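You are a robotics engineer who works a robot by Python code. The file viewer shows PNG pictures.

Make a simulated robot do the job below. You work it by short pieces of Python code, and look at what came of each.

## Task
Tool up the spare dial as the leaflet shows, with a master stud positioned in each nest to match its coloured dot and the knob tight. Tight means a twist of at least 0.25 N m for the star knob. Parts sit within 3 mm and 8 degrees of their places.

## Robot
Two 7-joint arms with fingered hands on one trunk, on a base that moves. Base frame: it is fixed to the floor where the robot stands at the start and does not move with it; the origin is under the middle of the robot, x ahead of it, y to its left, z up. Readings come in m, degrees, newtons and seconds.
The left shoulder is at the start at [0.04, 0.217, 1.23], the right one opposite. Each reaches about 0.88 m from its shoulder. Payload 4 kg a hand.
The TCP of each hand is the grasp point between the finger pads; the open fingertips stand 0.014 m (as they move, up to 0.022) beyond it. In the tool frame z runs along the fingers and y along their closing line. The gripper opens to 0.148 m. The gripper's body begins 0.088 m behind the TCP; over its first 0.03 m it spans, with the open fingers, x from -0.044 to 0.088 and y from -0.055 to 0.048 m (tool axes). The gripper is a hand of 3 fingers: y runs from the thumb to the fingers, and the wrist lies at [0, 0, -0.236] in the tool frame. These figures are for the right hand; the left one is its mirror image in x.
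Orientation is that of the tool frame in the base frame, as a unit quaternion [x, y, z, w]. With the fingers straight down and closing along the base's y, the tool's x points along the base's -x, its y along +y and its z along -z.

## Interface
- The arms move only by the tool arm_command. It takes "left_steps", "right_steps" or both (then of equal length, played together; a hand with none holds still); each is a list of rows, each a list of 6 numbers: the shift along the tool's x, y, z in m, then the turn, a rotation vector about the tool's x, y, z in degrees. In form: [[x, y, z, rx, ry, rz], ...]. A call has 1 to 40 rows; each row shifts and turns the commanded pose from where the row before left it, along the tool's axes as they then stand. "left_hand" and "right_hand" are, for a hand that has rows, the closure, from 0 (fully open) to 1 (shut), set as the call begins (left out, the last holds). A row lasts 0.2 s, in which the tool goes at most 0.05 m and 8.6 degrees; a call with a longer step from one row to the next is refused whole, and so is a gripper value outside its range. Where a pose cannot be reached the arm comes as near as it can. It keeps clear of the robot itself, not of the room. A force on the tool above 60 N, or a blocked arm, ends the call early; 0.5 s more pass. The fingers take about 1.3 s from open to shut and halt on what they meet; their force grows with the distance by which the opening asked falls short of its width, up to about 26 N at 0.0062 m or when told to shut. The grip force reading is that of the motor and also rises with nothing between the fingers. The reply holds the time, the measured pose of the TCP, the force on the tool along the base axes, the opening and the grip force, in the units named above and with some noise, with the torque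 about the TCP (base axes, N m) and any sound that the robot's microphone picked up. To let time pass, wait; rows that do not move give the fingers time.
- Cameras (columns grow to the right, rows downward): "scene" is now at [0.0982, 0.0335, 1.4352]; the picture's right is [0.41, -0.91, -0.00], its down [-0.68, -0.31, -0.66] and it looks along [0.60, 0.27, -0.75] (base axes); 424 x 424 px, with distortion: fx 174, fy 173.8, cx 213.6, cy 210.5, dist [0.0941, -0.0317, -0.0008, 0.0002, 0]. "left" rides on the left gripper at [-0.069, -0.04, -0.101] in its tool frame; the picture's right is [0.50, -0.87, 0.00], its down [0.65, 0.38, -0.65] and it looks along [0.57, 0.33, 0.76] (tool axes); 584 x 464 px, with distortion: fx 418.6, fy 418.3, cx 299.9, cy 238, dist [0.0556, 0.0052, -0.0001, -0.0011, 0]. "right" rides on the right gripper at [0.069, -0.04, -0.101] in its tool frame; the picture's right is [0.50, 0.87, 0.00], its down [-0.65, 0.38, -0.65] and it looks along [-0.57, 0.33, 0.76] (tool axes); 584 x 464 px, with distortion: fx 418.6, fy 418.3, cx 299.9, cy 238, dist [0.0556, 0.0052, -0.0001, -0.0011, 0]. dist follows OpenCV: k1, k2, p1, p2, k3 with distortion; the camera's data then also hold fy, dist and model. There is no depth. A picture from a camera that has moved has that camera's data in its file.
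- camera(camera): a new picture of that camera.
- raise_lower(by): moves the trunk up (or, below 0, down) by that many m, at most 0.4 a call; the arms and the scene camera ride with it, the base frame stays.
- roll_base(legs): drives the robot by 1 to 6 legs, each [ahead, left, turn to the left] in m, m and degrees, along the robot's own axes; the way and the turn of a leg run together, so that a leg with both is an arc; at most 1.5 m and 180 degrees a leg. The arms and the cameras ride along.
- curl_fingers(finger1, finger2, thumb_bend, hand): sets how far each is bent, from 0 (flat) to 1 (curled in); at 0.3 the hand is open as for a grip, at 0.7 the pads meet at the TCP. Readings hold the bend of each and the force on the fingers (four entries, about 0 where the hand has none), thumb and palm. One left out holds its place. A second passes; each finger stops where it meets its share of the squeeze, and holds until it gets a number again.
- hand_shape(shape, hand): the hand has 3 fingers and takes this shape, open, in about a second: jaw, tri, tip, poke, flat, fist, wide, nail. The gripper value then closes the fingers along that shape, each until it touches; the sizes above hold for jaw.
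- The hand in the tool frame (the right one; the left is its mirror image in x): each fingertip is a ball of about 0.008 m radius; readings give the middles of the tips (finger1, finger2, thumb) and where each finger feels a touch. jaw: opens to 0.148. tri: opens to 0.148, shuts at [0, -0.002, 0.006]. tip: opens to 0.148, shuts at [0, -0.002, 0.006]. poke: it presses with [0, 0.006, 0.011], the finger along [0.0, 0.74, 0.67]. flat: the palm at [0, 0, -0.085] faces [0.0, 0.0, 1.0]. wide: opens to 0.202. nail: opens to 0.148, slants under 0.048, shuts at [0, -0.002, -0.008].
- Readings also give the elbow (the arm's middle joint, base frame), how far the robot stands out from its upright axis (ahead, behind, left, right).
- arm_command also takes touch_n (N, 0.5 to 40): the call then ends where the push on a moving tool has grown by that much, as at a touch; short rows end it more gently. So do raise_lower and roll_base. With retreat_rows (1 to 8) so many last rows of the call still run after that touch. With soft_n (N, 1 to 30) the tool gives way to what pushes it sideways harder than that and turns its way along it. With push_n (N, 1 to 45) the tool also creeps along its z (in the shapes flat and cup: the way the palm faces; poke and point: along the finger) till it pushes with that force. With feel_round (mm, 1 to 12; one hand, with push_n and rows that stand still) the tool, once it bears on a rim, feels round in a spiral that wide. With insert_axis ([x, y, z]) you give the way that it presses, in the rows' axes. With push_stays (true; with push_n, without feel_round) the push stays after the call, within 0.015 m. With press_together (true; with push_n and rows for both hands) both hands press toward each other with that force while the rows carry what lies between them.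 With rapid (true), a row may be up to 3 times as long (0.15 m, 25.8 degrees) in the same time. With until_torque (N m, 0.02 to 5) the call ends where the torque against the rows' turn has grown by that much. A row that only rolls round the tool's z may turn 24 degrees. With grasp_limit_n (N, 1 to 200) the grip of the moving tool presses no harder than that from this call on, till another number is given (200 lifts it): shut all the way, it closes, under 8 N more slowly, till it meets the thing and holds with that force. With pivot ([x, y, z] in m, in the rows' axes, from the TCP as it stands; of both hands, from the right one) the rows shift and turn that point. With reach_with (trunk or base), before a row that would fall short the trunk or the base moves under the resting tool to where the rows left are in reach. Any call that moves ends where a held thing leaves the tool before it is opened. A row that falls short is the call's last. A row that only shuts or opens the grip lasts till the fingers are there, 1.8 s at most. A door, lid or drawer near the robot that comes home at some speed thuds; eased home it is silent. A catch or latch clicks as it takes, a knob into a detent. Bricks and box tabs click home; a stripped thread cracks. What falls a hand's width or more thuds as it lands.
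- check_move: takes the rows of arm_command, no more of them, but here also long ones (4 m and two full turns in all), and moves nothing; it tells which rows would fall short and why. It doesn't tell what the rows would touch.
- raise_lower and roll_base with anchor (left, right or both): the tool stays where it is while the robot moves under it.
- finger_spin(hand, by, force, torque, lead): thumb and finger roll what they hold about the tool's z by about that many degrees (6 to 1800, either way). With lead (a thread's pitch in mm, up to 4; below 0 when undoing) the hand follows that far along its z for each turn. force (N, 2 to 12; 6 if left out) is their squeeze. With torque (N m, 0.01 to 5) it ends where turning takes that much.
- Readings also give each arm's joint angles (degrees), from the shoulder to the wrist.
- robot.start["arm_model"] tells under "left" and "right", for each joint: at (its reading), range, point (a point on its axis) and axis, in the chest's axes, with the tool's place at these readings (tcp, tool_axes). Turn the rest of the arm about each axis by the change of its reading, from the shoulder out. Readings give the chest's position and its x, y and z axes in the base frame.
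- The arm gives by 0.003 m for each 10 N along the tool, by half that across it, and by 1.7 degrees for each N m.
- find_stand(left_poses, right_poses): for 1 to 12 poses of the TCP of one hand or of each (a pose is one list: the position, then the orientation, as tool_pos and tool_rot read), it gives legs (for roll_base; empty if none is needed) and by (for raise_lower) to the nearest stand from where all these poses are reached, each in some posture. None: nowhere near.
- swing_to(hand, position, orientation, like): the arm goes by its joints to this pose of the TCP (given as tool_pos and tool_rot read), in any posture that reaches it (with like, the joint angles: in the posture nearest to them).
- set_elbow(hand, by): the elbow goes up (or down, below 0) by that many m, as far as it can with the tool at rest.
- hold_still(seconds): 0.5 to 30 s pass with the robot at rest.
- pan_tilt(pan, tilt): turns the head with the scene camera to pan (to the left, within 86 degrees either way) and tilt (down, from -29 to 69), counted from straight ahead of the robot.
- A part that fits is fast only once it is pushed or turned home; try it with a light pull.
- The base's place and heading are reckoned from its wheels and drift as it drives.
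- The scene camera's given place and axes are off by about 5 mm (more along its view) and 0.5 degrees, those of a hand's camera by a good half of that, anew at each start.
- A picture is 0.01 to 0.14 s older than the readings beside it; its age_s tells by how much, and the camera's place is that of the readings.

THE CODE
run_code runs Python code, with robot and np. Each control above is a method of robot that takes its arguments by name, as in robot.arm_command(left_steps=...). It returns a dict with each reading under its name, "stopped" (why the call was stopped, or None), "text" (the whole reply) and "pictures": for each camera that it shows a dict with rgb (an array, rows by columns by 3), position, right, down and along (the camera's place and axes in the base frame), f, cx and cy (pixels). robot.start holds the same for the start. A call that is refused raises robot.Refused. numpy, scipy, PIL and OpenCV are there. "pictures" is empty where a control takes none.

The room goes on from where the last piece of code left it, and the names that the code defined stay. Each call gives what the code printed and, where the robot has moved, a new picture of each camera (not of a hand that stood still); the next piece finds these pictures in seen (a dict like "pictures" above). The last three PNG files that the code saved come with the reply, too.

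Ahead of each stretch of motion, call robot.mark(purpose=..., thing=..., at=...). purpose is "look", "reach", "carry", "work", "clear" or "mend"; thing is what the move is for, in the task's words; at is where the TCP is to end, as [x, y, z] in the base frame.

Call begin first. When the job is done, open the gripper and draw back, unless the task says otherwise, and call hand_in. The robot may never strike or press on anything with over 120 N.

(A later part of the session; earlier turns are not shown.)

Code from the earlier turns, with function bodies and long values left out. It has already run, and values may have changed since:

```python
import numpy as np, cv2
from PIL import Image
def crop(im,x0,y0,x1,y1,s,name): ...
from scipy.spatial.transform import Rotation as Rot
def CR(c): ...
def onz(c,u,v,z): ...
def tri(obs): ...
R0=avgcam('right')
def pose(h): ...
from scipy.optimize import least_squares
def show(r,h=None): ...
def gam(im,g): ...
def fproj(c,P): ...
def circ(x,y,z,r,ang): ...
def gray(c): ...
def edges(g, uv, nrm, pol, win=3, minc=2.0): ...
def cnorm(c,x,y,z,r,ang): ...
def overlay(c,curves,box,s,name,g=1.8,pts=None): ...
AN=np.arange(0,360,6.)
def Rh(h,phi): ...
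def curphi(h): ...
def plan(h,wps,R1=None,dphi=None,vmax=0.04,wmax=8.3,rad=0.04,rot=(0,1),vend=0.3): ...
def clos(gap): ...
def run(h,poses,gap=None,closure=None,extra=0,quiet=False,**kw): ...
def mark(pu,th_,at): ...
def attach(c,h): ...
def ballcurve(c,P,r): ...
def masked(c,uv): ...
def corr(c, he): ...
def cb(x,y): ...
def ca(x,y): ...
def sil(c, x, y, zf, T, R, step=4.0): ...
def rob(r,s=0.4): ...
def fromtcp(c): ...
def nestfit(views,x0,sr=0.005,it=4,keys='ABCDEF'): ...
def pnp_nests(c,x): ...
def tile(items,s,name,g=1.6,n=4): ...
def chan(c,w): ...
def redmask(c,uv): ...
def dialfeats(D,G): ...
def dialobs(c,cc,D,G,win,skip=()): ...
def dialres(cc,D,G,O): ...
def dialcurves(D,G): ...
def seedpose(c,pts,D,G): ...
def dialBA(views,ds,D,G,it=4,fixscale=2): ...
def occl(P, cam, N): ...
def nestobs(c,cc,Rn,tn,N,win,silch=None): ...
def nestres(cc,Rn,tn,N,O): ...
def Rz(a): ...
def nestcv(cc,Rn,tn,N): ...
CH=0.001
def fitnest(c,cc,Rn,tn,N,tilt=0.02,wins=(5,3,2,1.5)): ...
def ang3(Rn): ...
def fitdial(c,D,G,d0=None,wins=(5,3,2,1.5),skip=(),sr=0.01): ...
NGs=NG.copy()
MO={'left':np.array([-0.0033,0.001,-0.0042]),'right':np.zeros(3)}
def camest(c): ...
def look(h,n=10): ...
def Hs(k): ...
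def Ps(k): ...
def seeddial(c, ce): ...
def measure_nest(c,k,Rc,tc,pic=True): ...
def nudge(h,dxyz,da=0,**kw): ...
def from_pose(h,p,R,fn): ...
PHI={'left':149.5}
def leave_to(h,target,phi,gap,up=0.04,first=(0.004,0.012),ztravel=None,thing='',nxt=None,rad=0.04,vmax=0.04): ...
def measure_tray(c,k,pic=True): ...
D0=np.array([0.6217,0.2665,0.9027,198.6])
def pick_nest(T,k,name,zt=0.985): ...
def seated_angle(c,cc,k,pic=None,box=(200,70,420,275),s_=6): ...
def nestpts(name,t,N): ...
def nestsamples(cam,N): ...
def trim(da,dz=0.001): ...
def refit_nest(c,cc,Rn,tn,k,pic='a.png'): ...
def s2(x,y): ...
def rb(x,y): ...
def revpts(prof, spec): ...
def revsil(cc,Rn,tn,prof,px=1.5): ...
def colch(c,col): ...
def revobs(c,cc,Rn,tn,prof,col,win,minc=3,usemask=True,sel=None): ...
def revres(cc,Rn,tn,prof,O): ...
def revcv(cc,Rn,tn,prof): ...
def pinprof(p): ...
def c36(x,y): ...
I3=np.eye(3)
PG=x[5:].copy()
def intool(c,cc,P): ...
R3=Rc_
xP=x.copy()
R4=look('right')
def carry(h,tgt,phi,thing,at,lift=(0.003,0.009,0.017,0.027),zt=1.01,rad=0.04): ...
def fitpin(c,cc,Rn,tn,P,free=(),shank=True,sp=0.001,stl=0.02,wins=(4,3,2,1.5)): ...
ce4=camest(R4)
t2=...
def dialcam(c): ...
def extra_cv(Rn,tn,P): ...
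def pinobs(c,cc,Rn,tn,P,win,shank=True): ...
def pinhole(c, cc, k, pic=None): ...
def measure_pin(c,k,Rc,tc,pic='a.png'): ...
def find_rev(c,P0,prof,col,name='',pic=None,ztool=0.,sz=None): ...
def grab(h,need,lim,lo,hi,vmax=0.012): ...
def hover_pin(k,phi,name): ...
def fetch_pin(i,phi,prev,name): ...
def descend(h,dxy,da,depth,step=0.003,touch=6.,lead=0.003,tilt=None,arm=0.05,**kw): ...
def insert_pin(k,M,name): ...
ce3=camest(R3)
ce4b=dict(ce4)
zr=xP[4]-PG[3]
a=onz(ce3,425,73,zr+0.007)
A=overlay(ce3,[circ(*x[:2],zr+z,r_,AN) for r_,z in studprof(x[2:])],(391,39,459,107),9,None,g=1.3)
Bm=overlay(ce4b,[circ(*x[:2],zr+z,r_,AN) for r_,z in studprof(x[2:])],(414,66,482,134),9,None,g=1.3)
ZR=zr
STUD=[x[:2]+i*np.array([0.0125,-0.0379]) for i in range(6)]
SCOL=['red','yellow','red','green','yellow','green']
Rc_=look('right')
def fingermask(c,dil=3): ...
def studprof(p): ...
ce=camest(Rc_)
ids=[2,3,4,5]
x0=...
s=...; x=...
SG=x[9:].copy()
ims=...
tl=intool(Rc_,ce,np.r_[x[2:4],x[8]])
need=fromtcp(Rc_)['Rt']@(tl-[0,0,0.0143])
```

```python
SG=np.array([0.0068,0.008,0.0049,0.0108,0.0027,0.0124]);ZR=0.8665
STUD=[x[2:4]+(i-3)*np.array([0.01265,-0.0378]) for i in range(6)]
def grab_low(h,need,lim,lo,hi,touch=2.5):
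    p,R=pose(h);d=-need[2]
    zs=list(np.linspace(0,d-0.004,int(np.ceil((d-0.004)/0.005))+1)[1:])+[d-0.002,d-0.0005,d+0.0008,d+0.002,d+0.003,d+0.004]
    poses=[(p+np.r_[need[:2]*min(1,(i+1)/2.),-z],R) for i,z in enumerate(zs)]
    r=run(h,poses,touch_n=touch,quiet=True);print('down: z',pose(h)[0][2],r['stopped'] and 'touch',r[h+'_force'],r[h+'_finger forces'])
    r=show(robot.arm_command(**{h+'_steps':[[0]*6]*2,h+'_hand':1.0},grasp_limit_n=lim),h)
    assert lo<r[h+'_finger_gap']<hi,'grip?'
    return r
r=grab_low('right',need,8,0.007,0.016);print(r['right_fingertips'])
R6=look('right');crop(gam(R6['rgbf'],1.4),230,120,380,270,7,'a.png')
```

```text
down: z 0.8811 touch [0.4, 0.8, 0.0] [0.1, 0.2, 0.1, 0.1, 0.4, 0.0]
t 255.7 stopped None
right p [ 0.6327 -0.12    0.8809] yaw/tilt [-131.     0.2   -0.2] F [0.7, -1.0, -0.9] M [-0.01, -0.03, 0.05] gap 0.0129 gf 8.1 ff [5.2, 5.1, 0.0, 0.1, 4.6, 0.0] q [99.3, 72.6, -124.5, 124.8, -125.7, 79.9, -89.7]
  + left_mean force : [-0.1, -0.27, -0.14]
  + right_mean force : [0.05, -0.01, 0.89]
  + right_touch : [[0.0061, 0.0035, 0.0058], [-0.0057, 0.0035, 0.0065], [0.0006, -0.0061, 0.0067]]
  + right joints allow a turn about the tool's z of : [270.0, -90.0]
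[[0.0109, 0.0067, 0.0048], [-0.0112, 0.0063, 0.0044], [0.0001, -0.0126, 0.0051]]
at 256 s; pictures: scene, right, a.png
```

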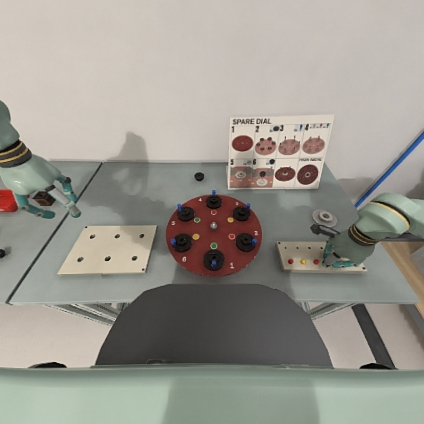

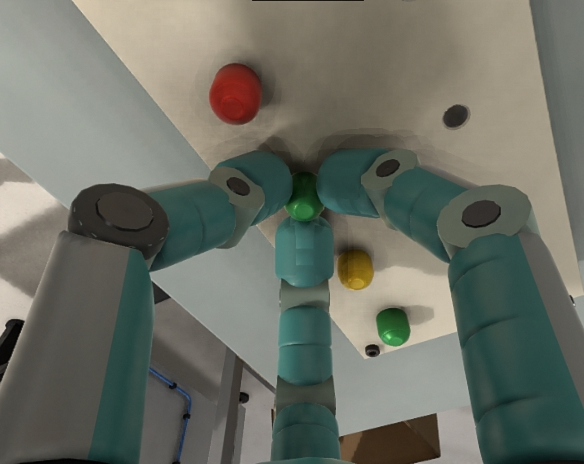

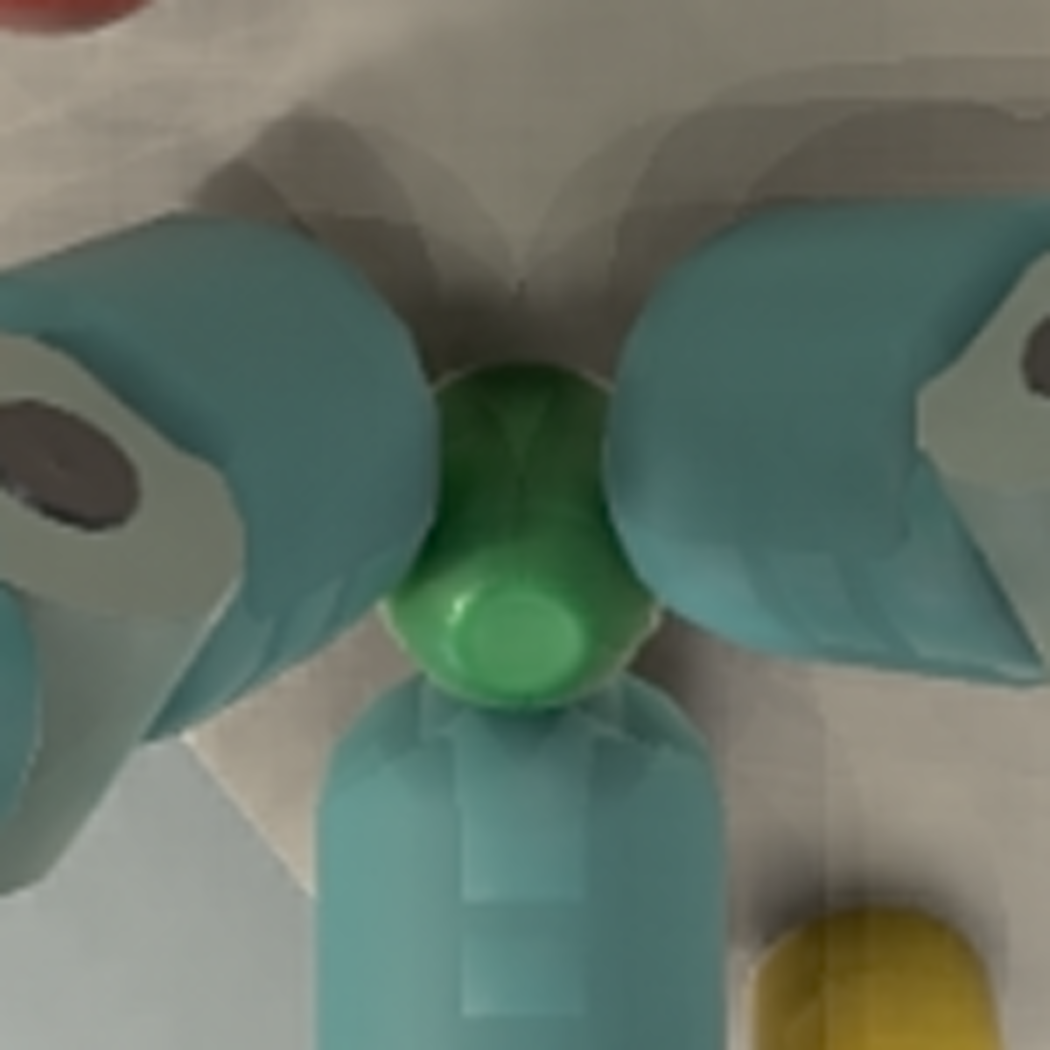

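```python
mark('carry','green master stud to nest 5',np.r_[Hs(5),0.943])
p,R=pose('right');r=run('right',[(p+[0,0,z],R) for z in (0.002,0.006,0.012,0.02,0.03,0.04)],extra=1)
R7=look('right');crop(gam(R7['rgbf'],1.4),230,110,380,260,7,'a.png')
```

```text
t 257.4 stopped None
right p [ 0.6322 -0.1198  0.9201] yaw/tilt [-131.     0.1   -0.2] F [-0.2, 0.6, -0.4] M [0.03, 0.01, 0.0] gap 0.0129 gf 8.2 ff [6.4, 6.2, 0.0, 0.1, 5.8, 0.1] q [105.0, 74.6, -122.6, 127.2, -123.5, 87.0, -93.8]
  + right_touch : [[0.0059, 0.0035, 0.0057], [-0.0059, 0.0029, 0.0066], [0.0011, -0.0071, 0.0062]]
  + right joints allow a turn about the tool's z of : [270.0, -80.0]
at 257 s; pictures: scene, right, a.png
```

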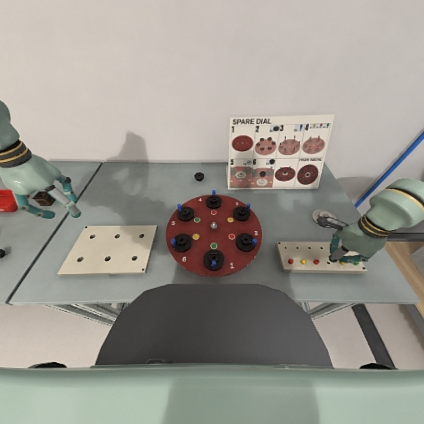

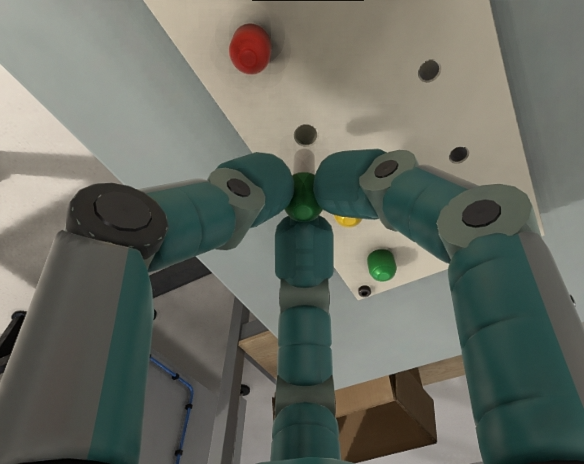

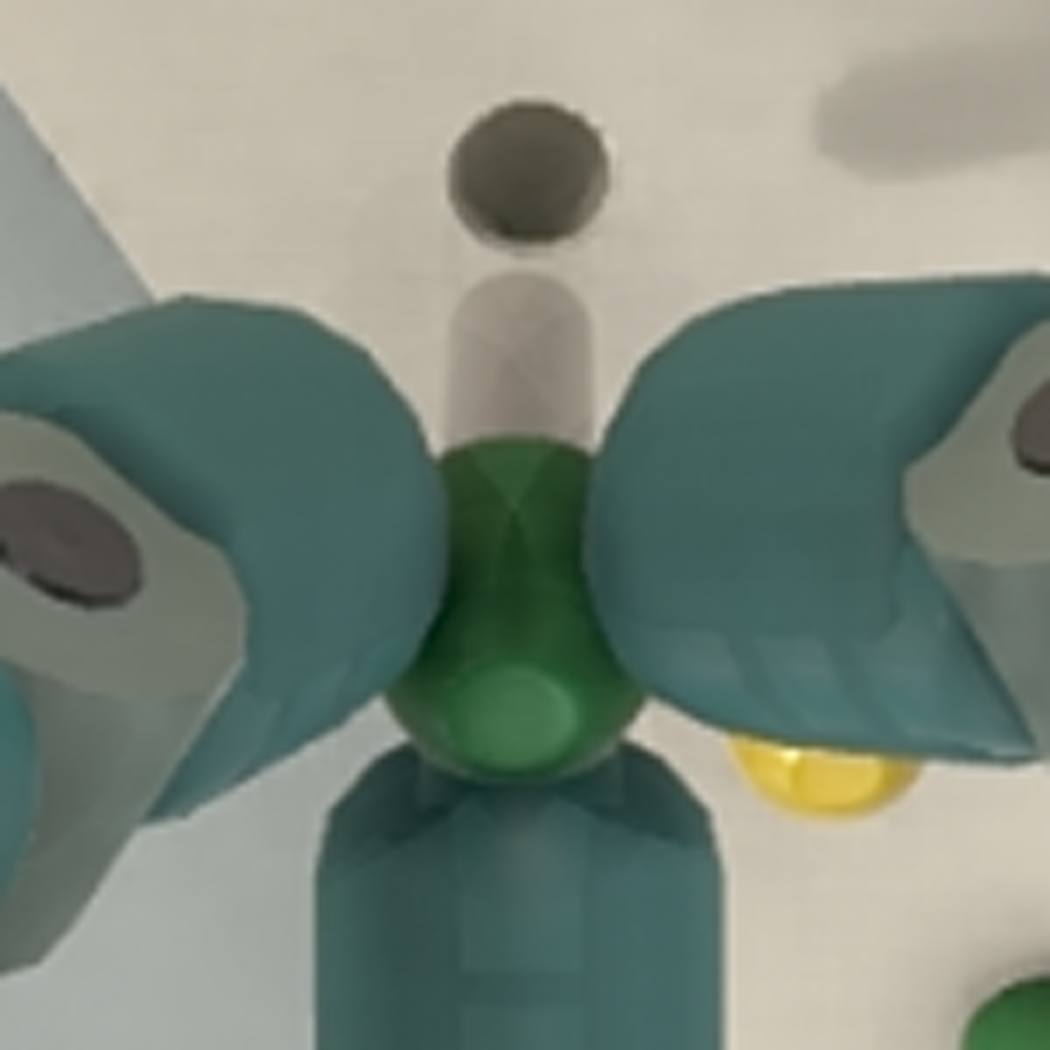

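```python
def studfull(S): # S: shank radius, length
    rs,ls=S;return [(rs-0.001,-ls),(rs,-ls+0.001),(rs,0)]+studprof(SG)
def studobs(c,cc,Rn,tn,S,col,win,shank=True):
    prof=studfull(S);cand,uv=revsil(cc,Rn,tn,prof,px=1.0);n=cand[:,3:5];seg=cand[:,0]
    top=(seg>=3)&(n[:,1]>0.6);sh=(seg<=1)&shank&~masked(c,uv)
    e,ok,b=edges(colch(c,col),uv,n,-1,win,1.5);ok&=top
    if sh.any():
        if 'lg' not in c: c['lg']=40*np.log(gray(c)+6)
        e2,ok2,b2=edges(c['lg'],uv,n,0,min(win,3),1.2);e[sh]=e2[sh];ok|=sh&ok2
    O=cand[ok],e[ok],n[ok],np.sqrt(cand[ok,5])*np.where(sh[ok],0.8,0.6)
    cam=Rn.T@(cc['position']-tn);a=np.degrees(np.arctan2(cam[1],cam[0]))+np.arange(-22,23,3.)
    sp=np.c_[np.full(len(a),3),np.zeros(len(a)),a,np.zeros((len(a),2)),np.ones(len(a))]
    uv=fproj(cc,revpts(prof,sp)@Rn.T+tn);s2_=sp.copy();s2_[:,2]+=0.5;tg=fproj(cc,revpts(prof,s2_)@Rn.T+tn)-uv;tg/=np.linalg.norm(tg,axis=1)[:,None]
    n=np.c_[tg[:,1],-tg[:,0]];n*=-np.sign(n[:,1:2]);e,ok,b=edges(colch(c,col),uv,n,-1,win,1.5)
    return np.r_[O[0],sp[ok]],np.r_[O[1],e[ok]],np.r_[O[2],n[ok]],np.r_[O[3],np.ones(ok.sum())]
def fitstud(c,cc,Rn,tn,S,col,free=(),shank=True,sp=0.002,sz=0.0002,stl=0.02,wins=(5,3,2,1.5)):
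    S=np.array(S,float);d=np.zeros(5+len(free))
    def un(d):
        Q=S.copy();Q[list(free)]+=d[5:];R_=Rot.from_rotvec([d[3],d[4],0]).as_matrix()@Rn
        return R_,tn+Rn@np.array([0,0,0.008])+d[:3]-R_@np.array([0,0,0.008]),Q
    for w in wins:
        O=studobs(c,cc,*un(d),col,w,shank)
        s=least_squares(lambda d:np.r_[revres(cc,*un(d)[:2],studfull(un(d)[2]),O),0.3*d[:2]/sp,0.3*d[2]/sz,0.3*d[3:5]/stl],d,x_scale=0.001);d=s.x
    return (*un(d),np.median(np.abs(s.fun)),O)
def fromtool(c,cc,v):
    f_=fromtcp(c);sx=-1 if c['h']=='left' else 1
    return cc['position']+CR(cc)@CR(c).T@f_['Rt']@(np.array(v)-np.array([0.069*sx,-0.04,-0.101])-MO[c['h']])
ce6=camest(R6)
t3=np.r_[STUD[2],ZR]
xs=np.r_[STUD[2],STUD[4],STUD[5],ZR]
for w in (6,4,2,1.5):
    Os=[revobs(R6,ce6,I3,np.r_[xs[2*j:2*j+2],xs[6]],studprof(SG),SCOL[i],w) for j,i in enumerate((2,4,5))]
    s=least_squares(lambda x:np.concatenate([revres(ce6,I3,np.r_[x[2*j:2*j+2],x[6]],studprof(SG),Os[j]) for j in range(3)]+[[(np.linalg.norm(x[:2]-x[4:6])-3*0.0399)/1e-5]]),xs,x_scale=0.001);xs=s.x
t4=np.r_[(xs[:2]+xs[2:4])/2,xs[6]];print('seat from neighbours',intool(R6,ce6,t4)*1000)
Rn,tn,_,m,O=fitstud(R6,ce6,I3,t4,[0.0038,0.02],'green',shank=False,stl=0.005);print('direct',intool(R6,ce6,tn)*1000,np.degrees(Rn[:2,2]),m)
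ce7=camest(R7)
Rn,tn,SS,m,O=fitstud(R7,ce7,I3,fromtool(R7,ce7,intool(R6,ce6,tn)),[0.0038,0.02],'green',free=(0,1),stl=0.005);print('lifted',intool(R7,ce7,tn)*1000,np.degrees(Rn[:2,2]),SS*1000,m)
overlay(ce7,revcv(ce7,Rn,tn,studfull(SS)),(255,115,355,235),8,'a.png',g=1.4,pts=O[1]);
```

```text
seat from neighbours [ 0.1309  0.5063 14.28  ]
direct [ 0.1639  0.058  14.1164] [-0.0506 -0.0735] 0.18206363302481482
lifted [-0.0392  0.1508 14.2582] [-0.5981  0.264 ] [ 3.8287 22.3307] 0.04343609715367791
at 257 s; pictures: a.png
```

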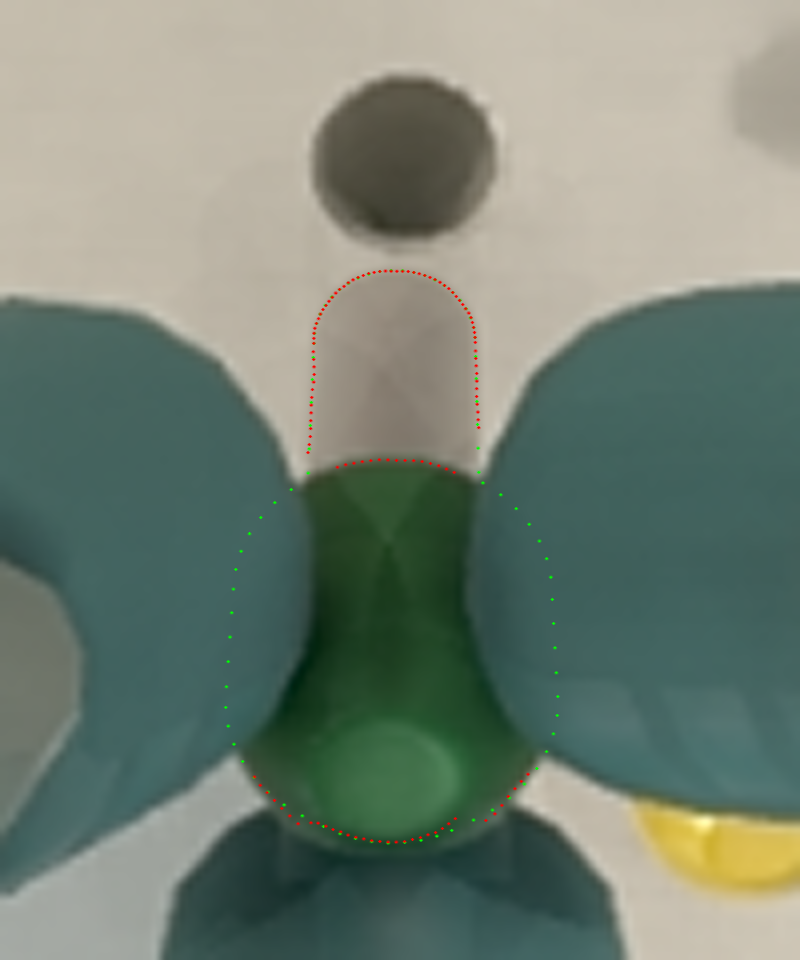

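```python
ZS=D0[2]+NGs[1]+NGs[7]
def cenhole(c,cc,k):
    x=np.r_[Hs(k),0.0049];ang=np.arange(0,360,6.)
    if 'lg' not in c: c['lg']=40*np.log(gray(c)+6)
    az=np.degrees(np.arctan2(*(cc['position'][:2]-Hs(k))[::-1]));cs=np.cos(np.radians(ang-az))
    zz=np.where(cs>0.6,0,-CH);rr=NGs[8]+np.where(cs>0.6,CH*0.8,0);use_=(cs>0.8)|(cs<0.3)
    def P(x): return np.c_[x[0]+rr*np.cos(np.radians(ang)),x[1]+rr*np.sin(np.radians(ang)),ZS+zz]
    x=x[:2]
    for w in (3,2,1.5):
        _,n=cnorm(cc,x[0],x[1],ZS,0.0045,ang);e,ok,b=edges(c['lg'],fproj(cc,P(x)),n,1,w,2.0);ok&=~masked(c,e)&use_
        s=least_squares(lambda x:rob(((fproj(cc,P(x)[ok])-e[ok])*n[ok]).sum(1),0.3),x,x_scale=0.001);x=s.x
    print('nest hole vs model mm',((x-Hs(k))*1000).round(2),'n',ok.sum(),'med %.2f'%np.median(np.abs(s.fun)))
    return x,e[ok]
def measure_stud(c,k,col,pic='a.png',hole=True):
    cc=dialcam(c);tg,pts=cenhole(c,cc,k) if hole else (Hs(k),np.zeros((0,2)))
    if np.linalg.norm(tg-Hs(k))>0.0012: tg=Hs(k)
    best=None;Rt=CR(cc)@CR(c).T@fromtcp(c)['Rt'];R0_=Rt@Rot.from_euler('x',180,degrees=True).as_matrix()
    for dx,dy in ((0,0),(.0015,0),(-.0015,0),(0,.0015),(0,-.0015)):
        try: Rn,tn,_,m,O=fitstud(c,cc,R0_,fromtool(c,cc,[dx,dy,0.0142]),SS,col,stl=0.015,sz=0.0003,shank=hole)
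        except Exception as ex: continue
        sc_=np.exp(-(revres(cc,Rn,tn,studfull(SS),O)/0.25)**2).sum()
        if best is None or sc_>best[0]+1: best=(sc_,Rn,tn,m,O)
    sc_,Rn,tn,m,O=best;tip=tn+Rn@np.array([0,0,-SS[1]])
    print('stud score %.0f med %.2f'%(sc_,m),'tilt',np.degrees(Rn[:2,2]).round(2),'in tool',(intool(c,cc,tn)*1000).round(1),'need mm',((tg-tip[:2])*1000).round(2),'tip over floor %.1f'%((tip[2]-ZS)*1000),'head over floor %.1f'%((tn[2]-ZS)*1000))
    if pic: overlay(cc,revcv(cc,Rn,tn,studfull(SS))+[circ(*tg,ZS,0.0049,AN)]+nestcv(cc,Rz(D0[3]+60*(k-1)),np.r_[Hs(k),D0[2]+NGs[1]],NGs),(200,60,410,235),6,pic,g=2,pts=np.r_[O[1],pts])
    return dict(dxy=tg-tip[:2],h=tip[2]-ZS,cc=cc,Rn=Rn,tn=tn)
r=carry('right',np.r_[Hs(5),0.977],438.6,'green master stud to nest 5',np.r_[Hs(5),0.943],lift=(0.015,),zt=1.005)
Rc_=look('right');M=measure_stud(Rc_,5,'green')
```

```text
t 262.3 stopped None
right p [0.6458 0.3854 0.9774] yaw/tilt [-131.4   -0.1    0. ] F [0.5, -0.2, 0.6] M [0.01, 0.0, -0.01] gap 0.0129 gf 7.5 ff [6.4, 6.1, 0.1, 0.0, 5.4, 0.0] q [97.6, -6.6, -104.7, 66.7, -105.3, 94.0, -77.6]
  + left_mean force : [-0.12, -0.05, -0.15]
  + right_mean force : [0.17, -0.03, -0.35]
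  + right_touch : [[0.0062, 0.0034, 0.0057], [-0.0061, 0.0023, 0.0056], [0.001, -0.006, 0.0058]]
  + right joints allow a turn about the tool's z of : [270.0, -90.0]
dial fit n 150 med 0.13 cam shift mm [-0.5  1.4  1.3] rot [ 0.05 -0.16 -0.01] sd [0.14 0.09 0.04]
nest hole vs model mm [ 0.17 -0.16] n 47 med 0.19
stud score 57 med 0.19 tilt [-0.77 -0.06] in tool [ 0.7 -0.2 13.3] need mm [-0.43 -1.81] tip over floor 19.2 head over floor 41.5
at 262 s; pictures: scene, right, a.png
```

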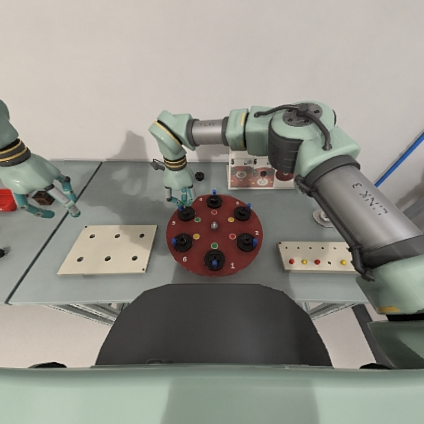

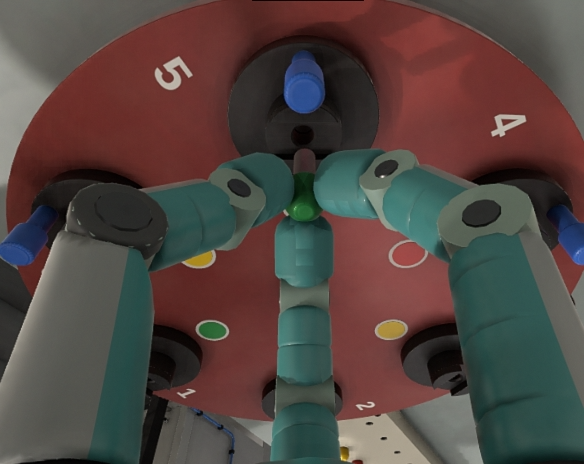

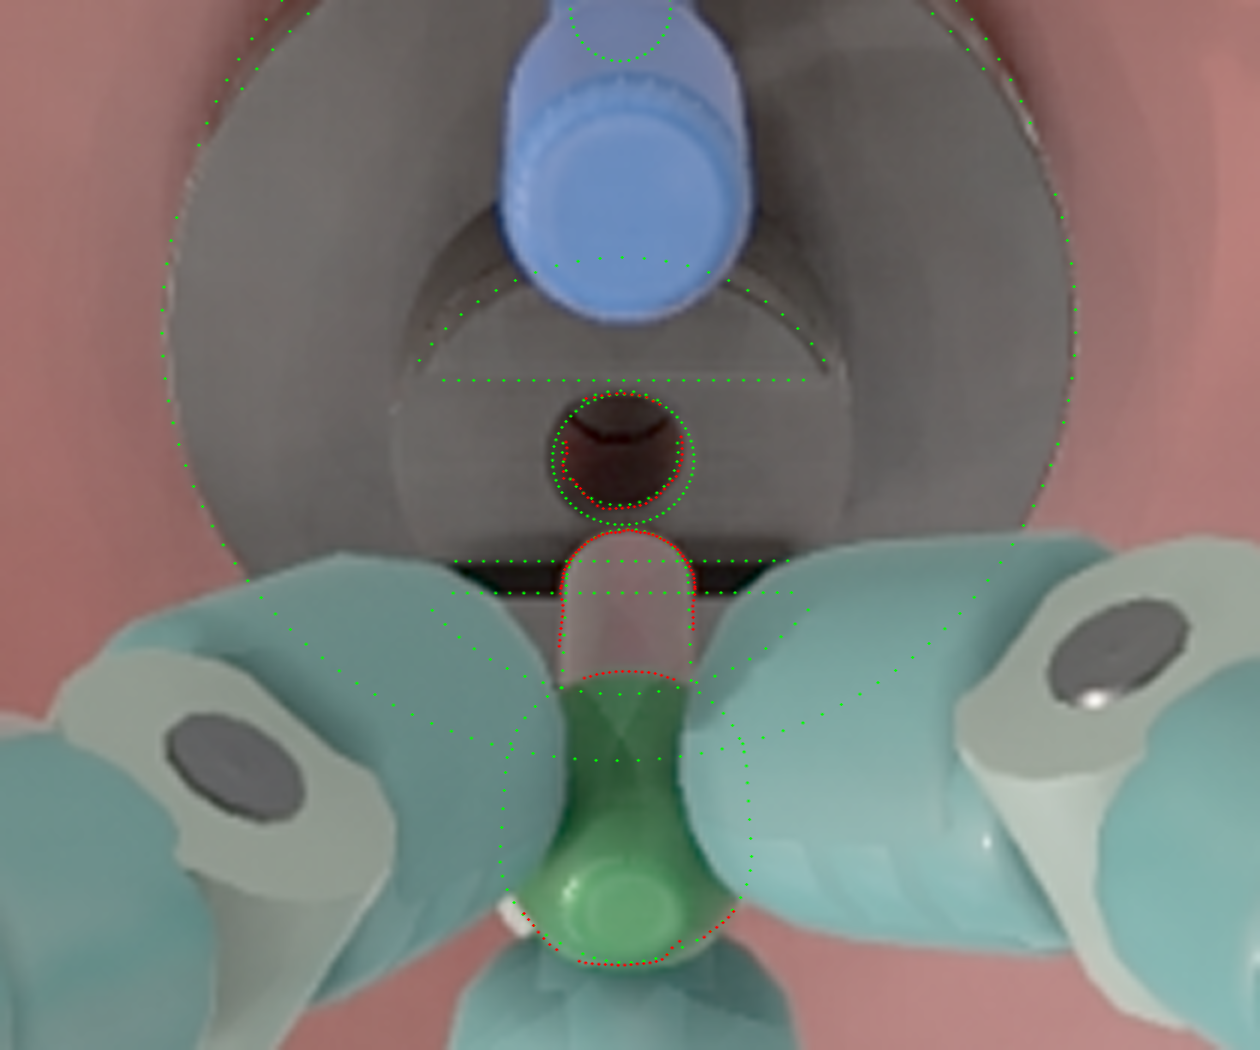

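```python
def measure_stud(c,k,col,pic='a.png',hole=True,zt=0.0142):
    cc=dialcam(c);tg,pts=cenhole(c,cc,k) if hole else (Hs(k),np.zeros((0,2)))
    if np.linalg.norm(tg-Hs(k))>0.0012: tg=Hs(k)
    best=None;Rt=CR(cc)@CR(c).T@fromtcp(c)['Rt'];R0_=Rt@Rot.from_euler('x',180,degrees=True).as_matrix()
    for dx,dy in ((0,0),(.0015,0),(-.0015,0),(0,.0015),(0,-.0015)):
        try: Rn,tn,_,m,O=fitstud(c,cc,R0_,fromtool(c,cc,[dx,dy,zt]),SS,col,stl=0.015,sz=0.00005,shank=hole)
        except Exception as ex: continue
        sc_=np.exp(-(revres(cc,Rn,tn,studfull(SS),O)/0.25)**2).sum()
        if best is None or sc_>best[0]+1: best=(sc_,Rn,tn,m,O)
    sc_,Rn,tn,m,O=best;tip=tn+Rn@np.array([0,0,-SS[1]]);tip=cc['position']+(tip-cc['position'])*1.007
    print('stud score %.0f med %.2f'%(sc_,m),'tilt',np.degrees(Rn[:2,2]).round(2),'in tool',(intool(c,cc,tn)*1000).round(1),'need mm',((tg-tip[:2])*1000).round(2),'tip over floor %.1f'%((tip[2]-ZS)*1000),'head over floor %.1f'%((tip[2]+SS[1]-ZS)*1000))
    if pic: overlay(cc,revcv(cc,Rn,tn,studfull(SS))+[circ(*tg,ZS,0.0049,AN)]+nestcv(cc,Rz(D0[3]+60*(k-1)),np.r_[Hs(k),D0[2]+NGs[1]],NGs),(200,60,410,235),6,pic,g=2,pts=np.r_[O[1],pts])
    return dict(dxy=tg-tip[:2],h=tip[2]-ZS,cc=cc,Rn=Rn,tn=tn)
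M=measure_stud(Rc_,5,'green',pic=None)
r=descend('right',M['dxy'],0,M['h']+SS[1]-0.001,step=0.003,touch=3)
Rc_=look('right');M2=measure_stud(Rc_,5,'green',hole=False)
```

```text
dial fit n 150 med 0.13 cam shift mm [-0.5  1.4  1.3] rot [ 0.05 -0.16 -0.01] sd [0.14 0.09 0.04]
nest hole vs model mm [ 0.17 -0.16] n 47 med 0.19
stud score 50 med 0.22 tilt [-0.75 -0.25] in tool [ 0.2  0.2 14.2] need mm [-0.27 -0.76] tip over floor 17.3 head over floor 39.6
t 265.7 stopped stopped in row 13 (right hand): the force on the tool changed by as much as was asked; the commanded pose now lies on the row's line, as far along as the tool got
right p [0.6469 0.3857 0.9428] yaw/tilt [-131.4   -0.1    0. ] F [0.3, 0.4, 0.1] M [-0.01, -0.02, 0.0] gap 0.0126 gf 7.8 ff [6.4, 6.0, 0.0, 0.0, 5.8, 0.0] q [94.1, -7.0, -106.1, 66.0, -106.6, 91.0, -76.3]
  + right_touch : [[0.0072, 0.004, 0.0071], [-0.0047, 0.003, 0.0057], [0.0012, -0.0071, 0.0063]]
  + right joints allow a turn about the tool's z of : [270.0, -90.0]
  + stopped in row 13 (right hand) : the force on the tool changed by as much as was asked; the commanded pose now lies on the row's line, as far along as the tool got
dial fit n 139 med 0.15 cam shift mm [-0.8  1.7  1.4] rot [ 0.09 -0.06  0.06] sd [0.12 0.07 0.06]
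stud score 33 med 0.14 tilt [-0.69 -0.8 ] in tool [ 0.2  0.1 14.1] need mm [-0.98 -0.71] tip over floor -17.6 head over floor 4.7
at 266 s; pictures: scene, right, a.png
```

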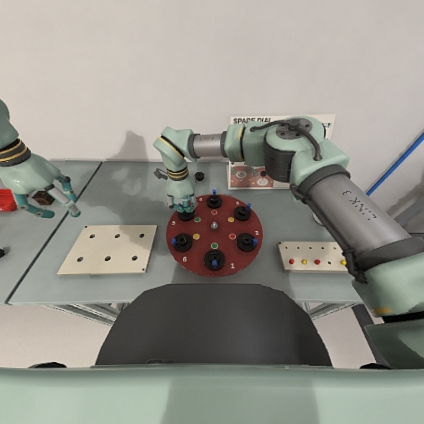

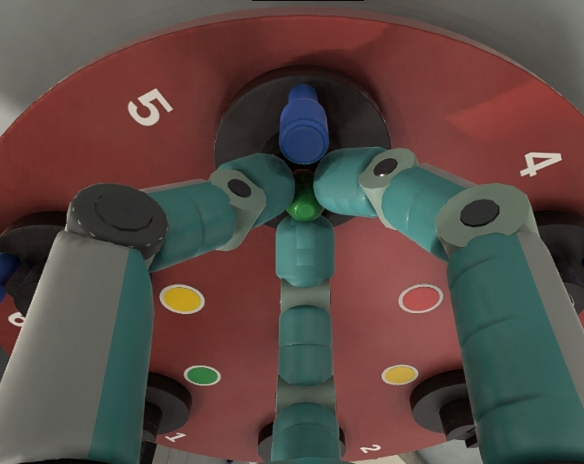

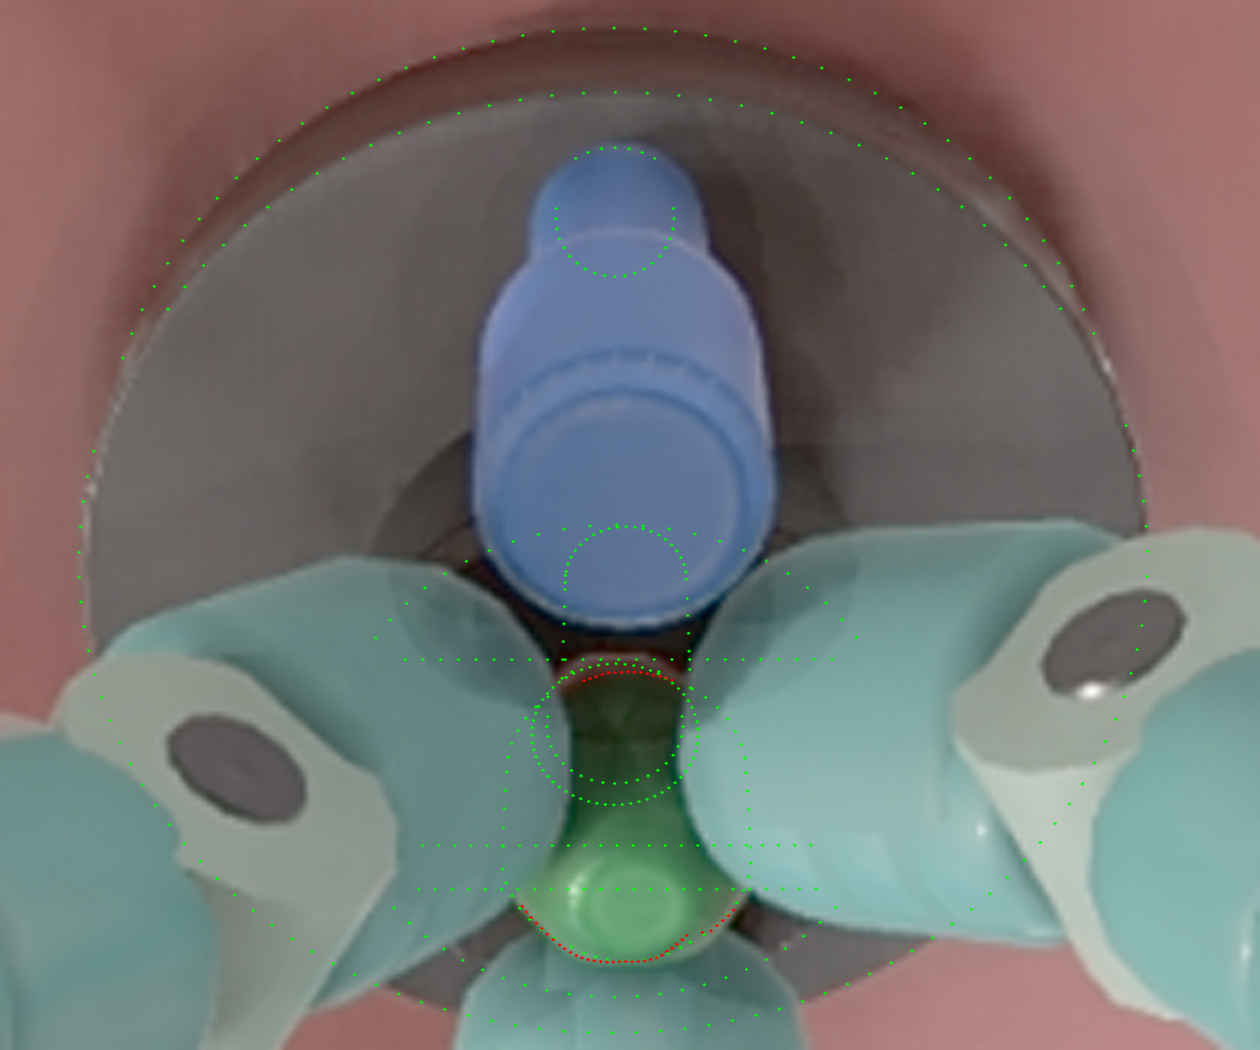

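```python
p,R=pose('right');mark('clear','green master stud',p+[0,0,0.02])
r=run('right',[(p,R)],gap=0.026,quiet=True);print(r.get('heard'))
r=run('right',[(p+[0,0,z],R) for z in (0.004,0.011,0.02)],extra=1)
def check_stud(c,k,col,pic='a.png'):
    cc=dialcam(c);t=np.r_[Hs(k),ZS+0.002]
    for w in (6,4,2,1.5):
        O=revobs(c,cc,I3,t,studprof(SG),col,w,minc=1.5,sel=lambda cand,uv:np.abs(cand[:,3])+cand[:,4]>-0.4)
        s=least_squares(lambda d:np.r_[revres(cc,I3,t+d,studprof(SG),O),(t[:2]+d[:2]-Hs(k))/0.0001],np.zeros(3),x_scale=0.001);t=t+s.x
    print('stud at',k,'offset mm',((t-np.r_[Hs(k),ZS])*1000).round(2),'med %.2f'%np.median(np.abs(s.fun)))
    if pic:
        u,v=fproj(cc,np.r_[Hs(k),ZS+0.005])[0].astype(int)
        overlay(cc,[circ(*Hs(k),ZS+z,r_,AN) for r_,z in studprof(SG)]+nestcv(cc,Rz(D0[3]+60*(k-1)),np.r_[Hs(k),D0[2]+NGs[1]],NGs),(max(0,u-70),max(0,v-70),u+70,v+70),8,pic,g=2,pts=O[1])
    return t[2]-ZS
Rc_=look('right');check_stud(Rc_,5,'green')
```

```text
None
t 268.2 stopped None
right p [0.6464 0.3843 0.9625] yaw/tilt [-131.4   -0.1    0. ] F [0.0, -0.1, -0.2] M [0.03, 0.0, 0.0] gap 0.0253 gf 0.1 ff [0.0, 0.0, 0.0, 0.0, 0.1, 0.0] q [96.2, -6.6, -105.4, 66.7, -105.6, 92.5, -76.8]
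  + right joints allow a turn about the tool's z of : [270.0, -90.0]
dial fit n 167 med 0.15 cam shift mm [-0.4  1.9  1.9] rot [ 0.13 -0.11 -0.  ] sd [0.09 0.07 0.05]
stud at 5 offset mm [-0.02  0.01  0.01] med 0.17
at 268 s; pictures: scene, right, a.png
```

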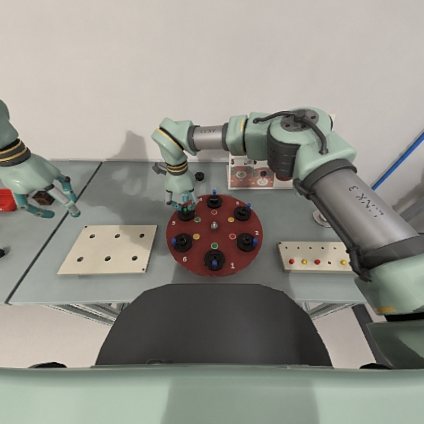

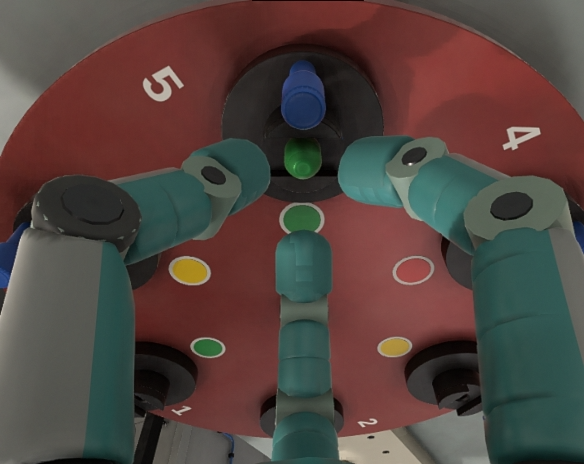

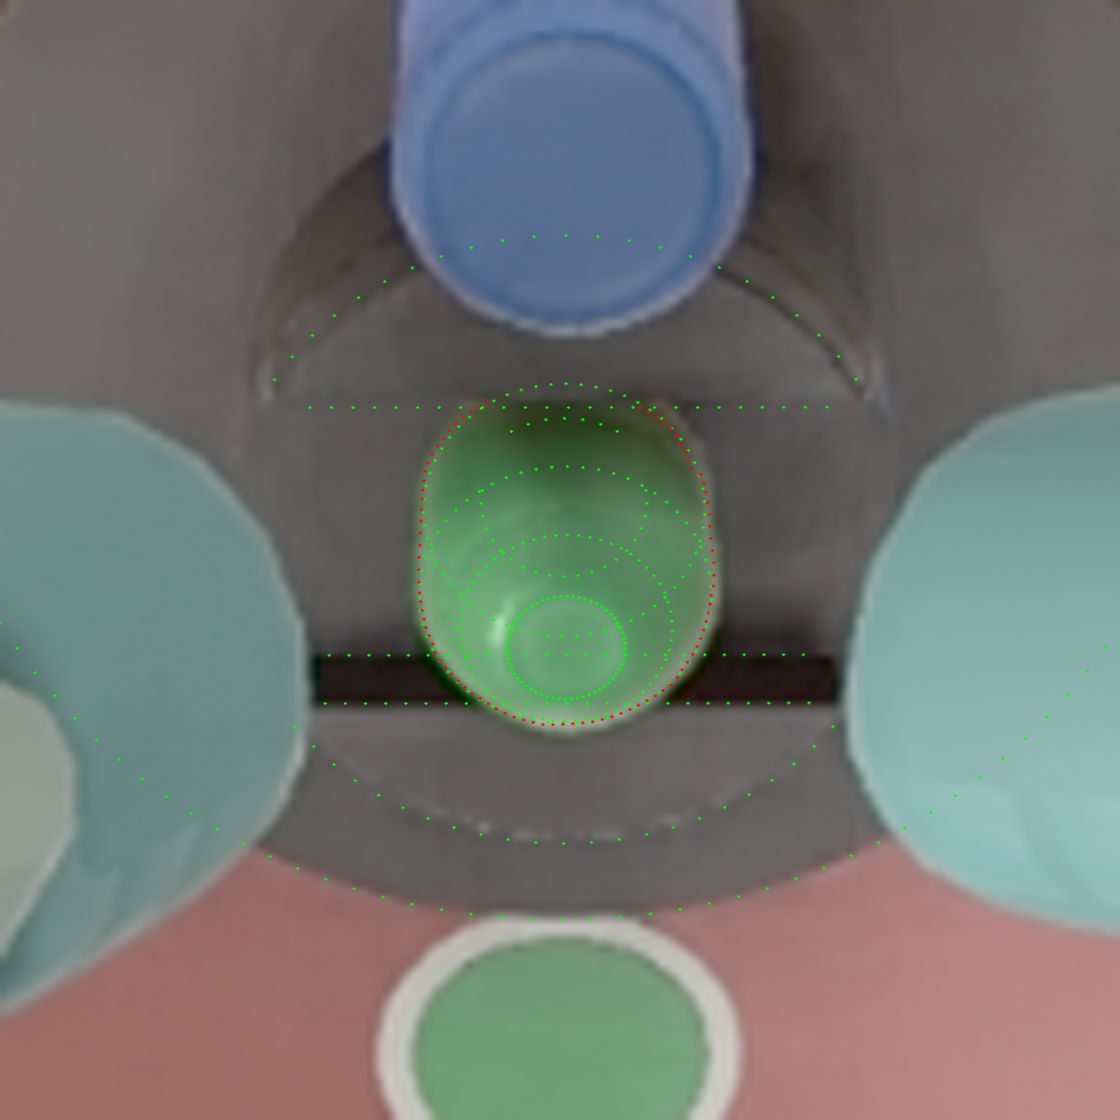

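```python
def travel(h,target,phi,thing,at,zt=0.99,gap=None,rad=0.04):
    p,R=pose(h);mark('reach',thing,at);cur=PHI[h]+((curphi(h)-PHI[h]+180)%360-180)
    poses=plan(h,[[p[0],p[1],zt],[target[0],target[1],zt-0.005],target],Rh(h,phi),dphi=phi-cur,rad=rad,rot=(0.03,0.92));PHI[h]=phi
    return run(h,poses,gap=gap,extra=2)
def fetch_stud(i,k,phi):
    col=SCOL[i];name=col+' master stud'
    r=travel('right',np.r_[STUD[i],0.903],phi,name,np.r_[STUD[i],0.881]);assert not r['stopped']
    c=look('right');T=find_rev(c,np.r_[STUD[i],ZR],studprof(SG),col,name,None,ztool=0.0143,sz=0.0002)
    assert T['score']>35 and np.linalg.norm(T['need'][:2])<0.008 and -0.031<T['need'][2]<-0.016
    r=grab_low('right',T['need'],8,0.009,0.016)
    assert min(r['right_finger forces'][j] for j in (0,1,4))>2.5
    r=carry('right',np.r_[Hs(k),0.977],phi,name+' to nest %d'%k,np.r_[Hs(k),0.943],lift=(0.002,0.006,0.012,0.02,0.03),zt=1.005)
    c=look('right');return c,measure_stud(c,k,col)
Rc_,M=fetch_stud(5,1,438.6)
```

```text
t 273.2 stopped None
right p [ 0.6579 -0.1993  0.9065] yaw/tilt [-131.4   -0.1    0. ] F [-0.6, -0.6, 0.8] M [0.02, 0.01, 0.0] gap 0.0252 gf 0.0 ff [0.1, 0.1, 0.0, 0.1, 0.1, 0.0] q [107.8, 83.2, -125.7, 117.1, -121.8, 86.4, -111.3]
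  + left_mean force : [-0.04, 0.3, 0.17]
  + right_mean force : [-0.15, -0.01, -0.07]
  + right joints allow a turn about the tool's z of : [280.0, -60.0]
green master stud score 71 med 0.12 at [ 0.6587 -0.1978  0.8661] in tool [ 0.9 -0.3 39.9] need [  0.4   1.  -25.6]
down: z 0.8816 touch [0.0, 0.4, 1.5] [0.2, 1.3, 0.0, 0.0, 0.1, 0.1]
t 276.5 stopped None
right p [ 0.658  -0.1946  0.8813] yaw/tilt [-131.4   -0.1    0. ] F [0.3, -0.4, 1.2] M [-0.04, 0.02, -0.04] gap 0.0098 gf 7.9 ff [5.9, 6.3, 0.0, 0.0, 5.1, 0.0] q [103.4, 81.4, -126.3, 116.0, -121.8, 80.7, -107.9]
  + left_mean force : [0.25, 0.17, -0.01]
  + right_mean force : [0.09, -0.14, 1.88]
  + right_touch : [[0.0071, 0.004, 0.0068], [-0.0068, 0.0059, 0.0075], [0.0, -0.0059, 0.0061]]
  + right joints allow a turn about the tool's z of : [280.0, -60.0]
t 282.2 stopped None
right p [0.5042 0.2286 0.9767] yaw/tilt [-131.3    0.2    0.1] F [-0.7, -0.1, -1.0] M [0.0, 0.04, -0.03] gap 0.0091 gf 8.1 ff [7.6, 7.5, 0.1, 0.0, 6.1, 0.0] q [95.5, 12.8, -98.2, 123.9, -119.2, 97.4, -39.4]
  + left_mean force : [0.05, -0.01, 0.1]
  + right_mean force : [0.16, 0.05, -0.35]
  + right_touch : [[0.0067, 0.0054, 0.0064], [-0.006, 0.0046, 0.0065], [-0.0003, -0.0051, 0.0068]]
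  + right joints allow a turn about the tool's z of : [250.0, -140.0]
dial fit n 68 med 0.21 cam shift mm [-0.3  1.4  2. ] rot [ 0.11 -0.05  0.05] sd [0.11 0.12 0.07]
nest hole vs model mm [-0.07  0.24] n 36 med 0.27
stud score 58 med 0.14 tilt [ 0.9  -0.03] in tool [-0.1  1.6 14.2] need mm [ 0.06 -0.45] tip over floor 16.8 head over floor 39.1
at 282 s; pictures: scene, right, a.png
```

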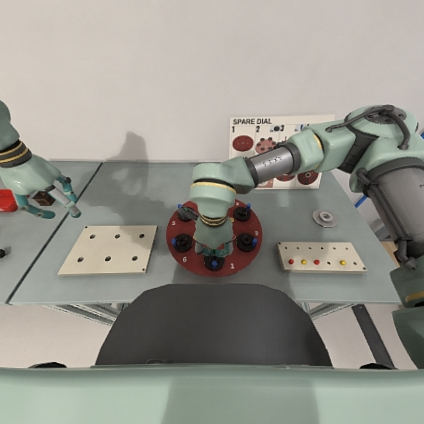

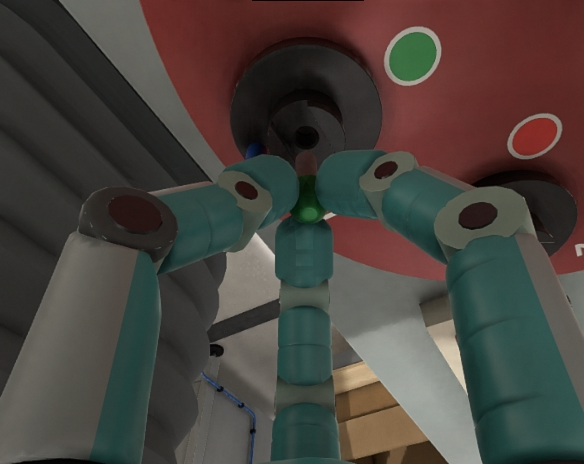

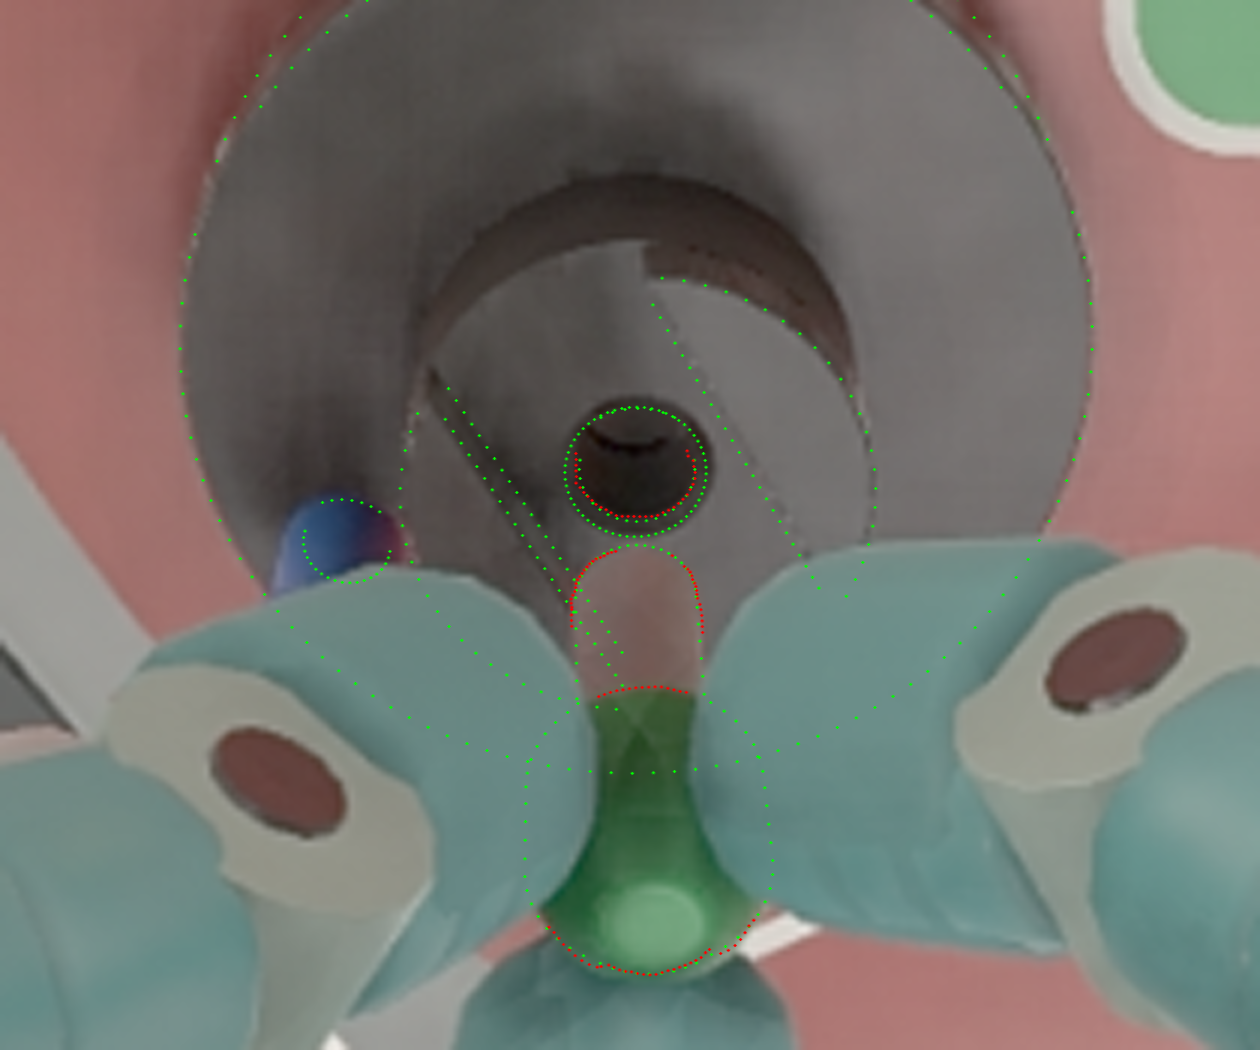

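```python
def set_stud(k,col,M):
    h='right';z0=pose(h)[0][2]
    r=descend(h,M['dxy'],0,M['h']+SS[1]-0.002,step=0.0033,touch=3,lead=0.006,tilt=M['Rn'][:2,2] if np.degrees(np.linalg.norm(M['Rn'][:2,2]))>1.5 else None,arm=0.0366)
    p,R=pose(h)
    if p[2]>0.948: print('NOT IN');return None
    mark('clear',col+' master stud',p+[0,0,0.02])
    r=run(h,[(p,R)],gap=0.026,quiet=True);print(r.get('heard'))
    r=run(h,[(p+[0,0,z],R) for z in (0.004,0.011,0.02)],extra=1,quiet=True)
    return check_stud(look(h),k,col)
print(set_stud(1,'green',M))
```

```text
t 285.3 stopped stopped in row 12 (right hand): the force on the tool changed by as much as was asked; the commanded pose now lies on the row's line, as far along as the tool got
right p [0.5059 0.2279 0.9435] yaw/tilt [-131.3    0.2    0.2] F [-1.5, 0.1, 1.3] M [0.02, 0.03, 0.0] gap 0.0091 gf 8.1 ff [8.1, 7.3, 0.1, 0.0, 7.8, 0.1] q [92.2, 12.7, -101.6, 123.4, -123.1, 95.1, -38.3]
  + right_touch : [[0.0054, 0.0048, 0.0075], [-0.0058, 0.0044, 0.0069], [0.001, -0.0065, 0.0069]]
  + right joints allow a turn about the tool's z of : [240.0, -140.0]
  + stopped in row 12 (right hand) : the force on the tool changed by as much as was asked; the commanded pose now lies on the row's line, as far along as the tool got
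None
dial fit n 63 med 0.23 cam shift mm [-0.7  1.5  2.1] rot [ 0.08 -0.05  0.05] sd [0.1  0.11 0.06]
stud at 1 offset mm [ 0.18 -0.04  0.93] med 0.32
0.0009300828099906289
at 288 s; pictures: scene, right, a.png
```

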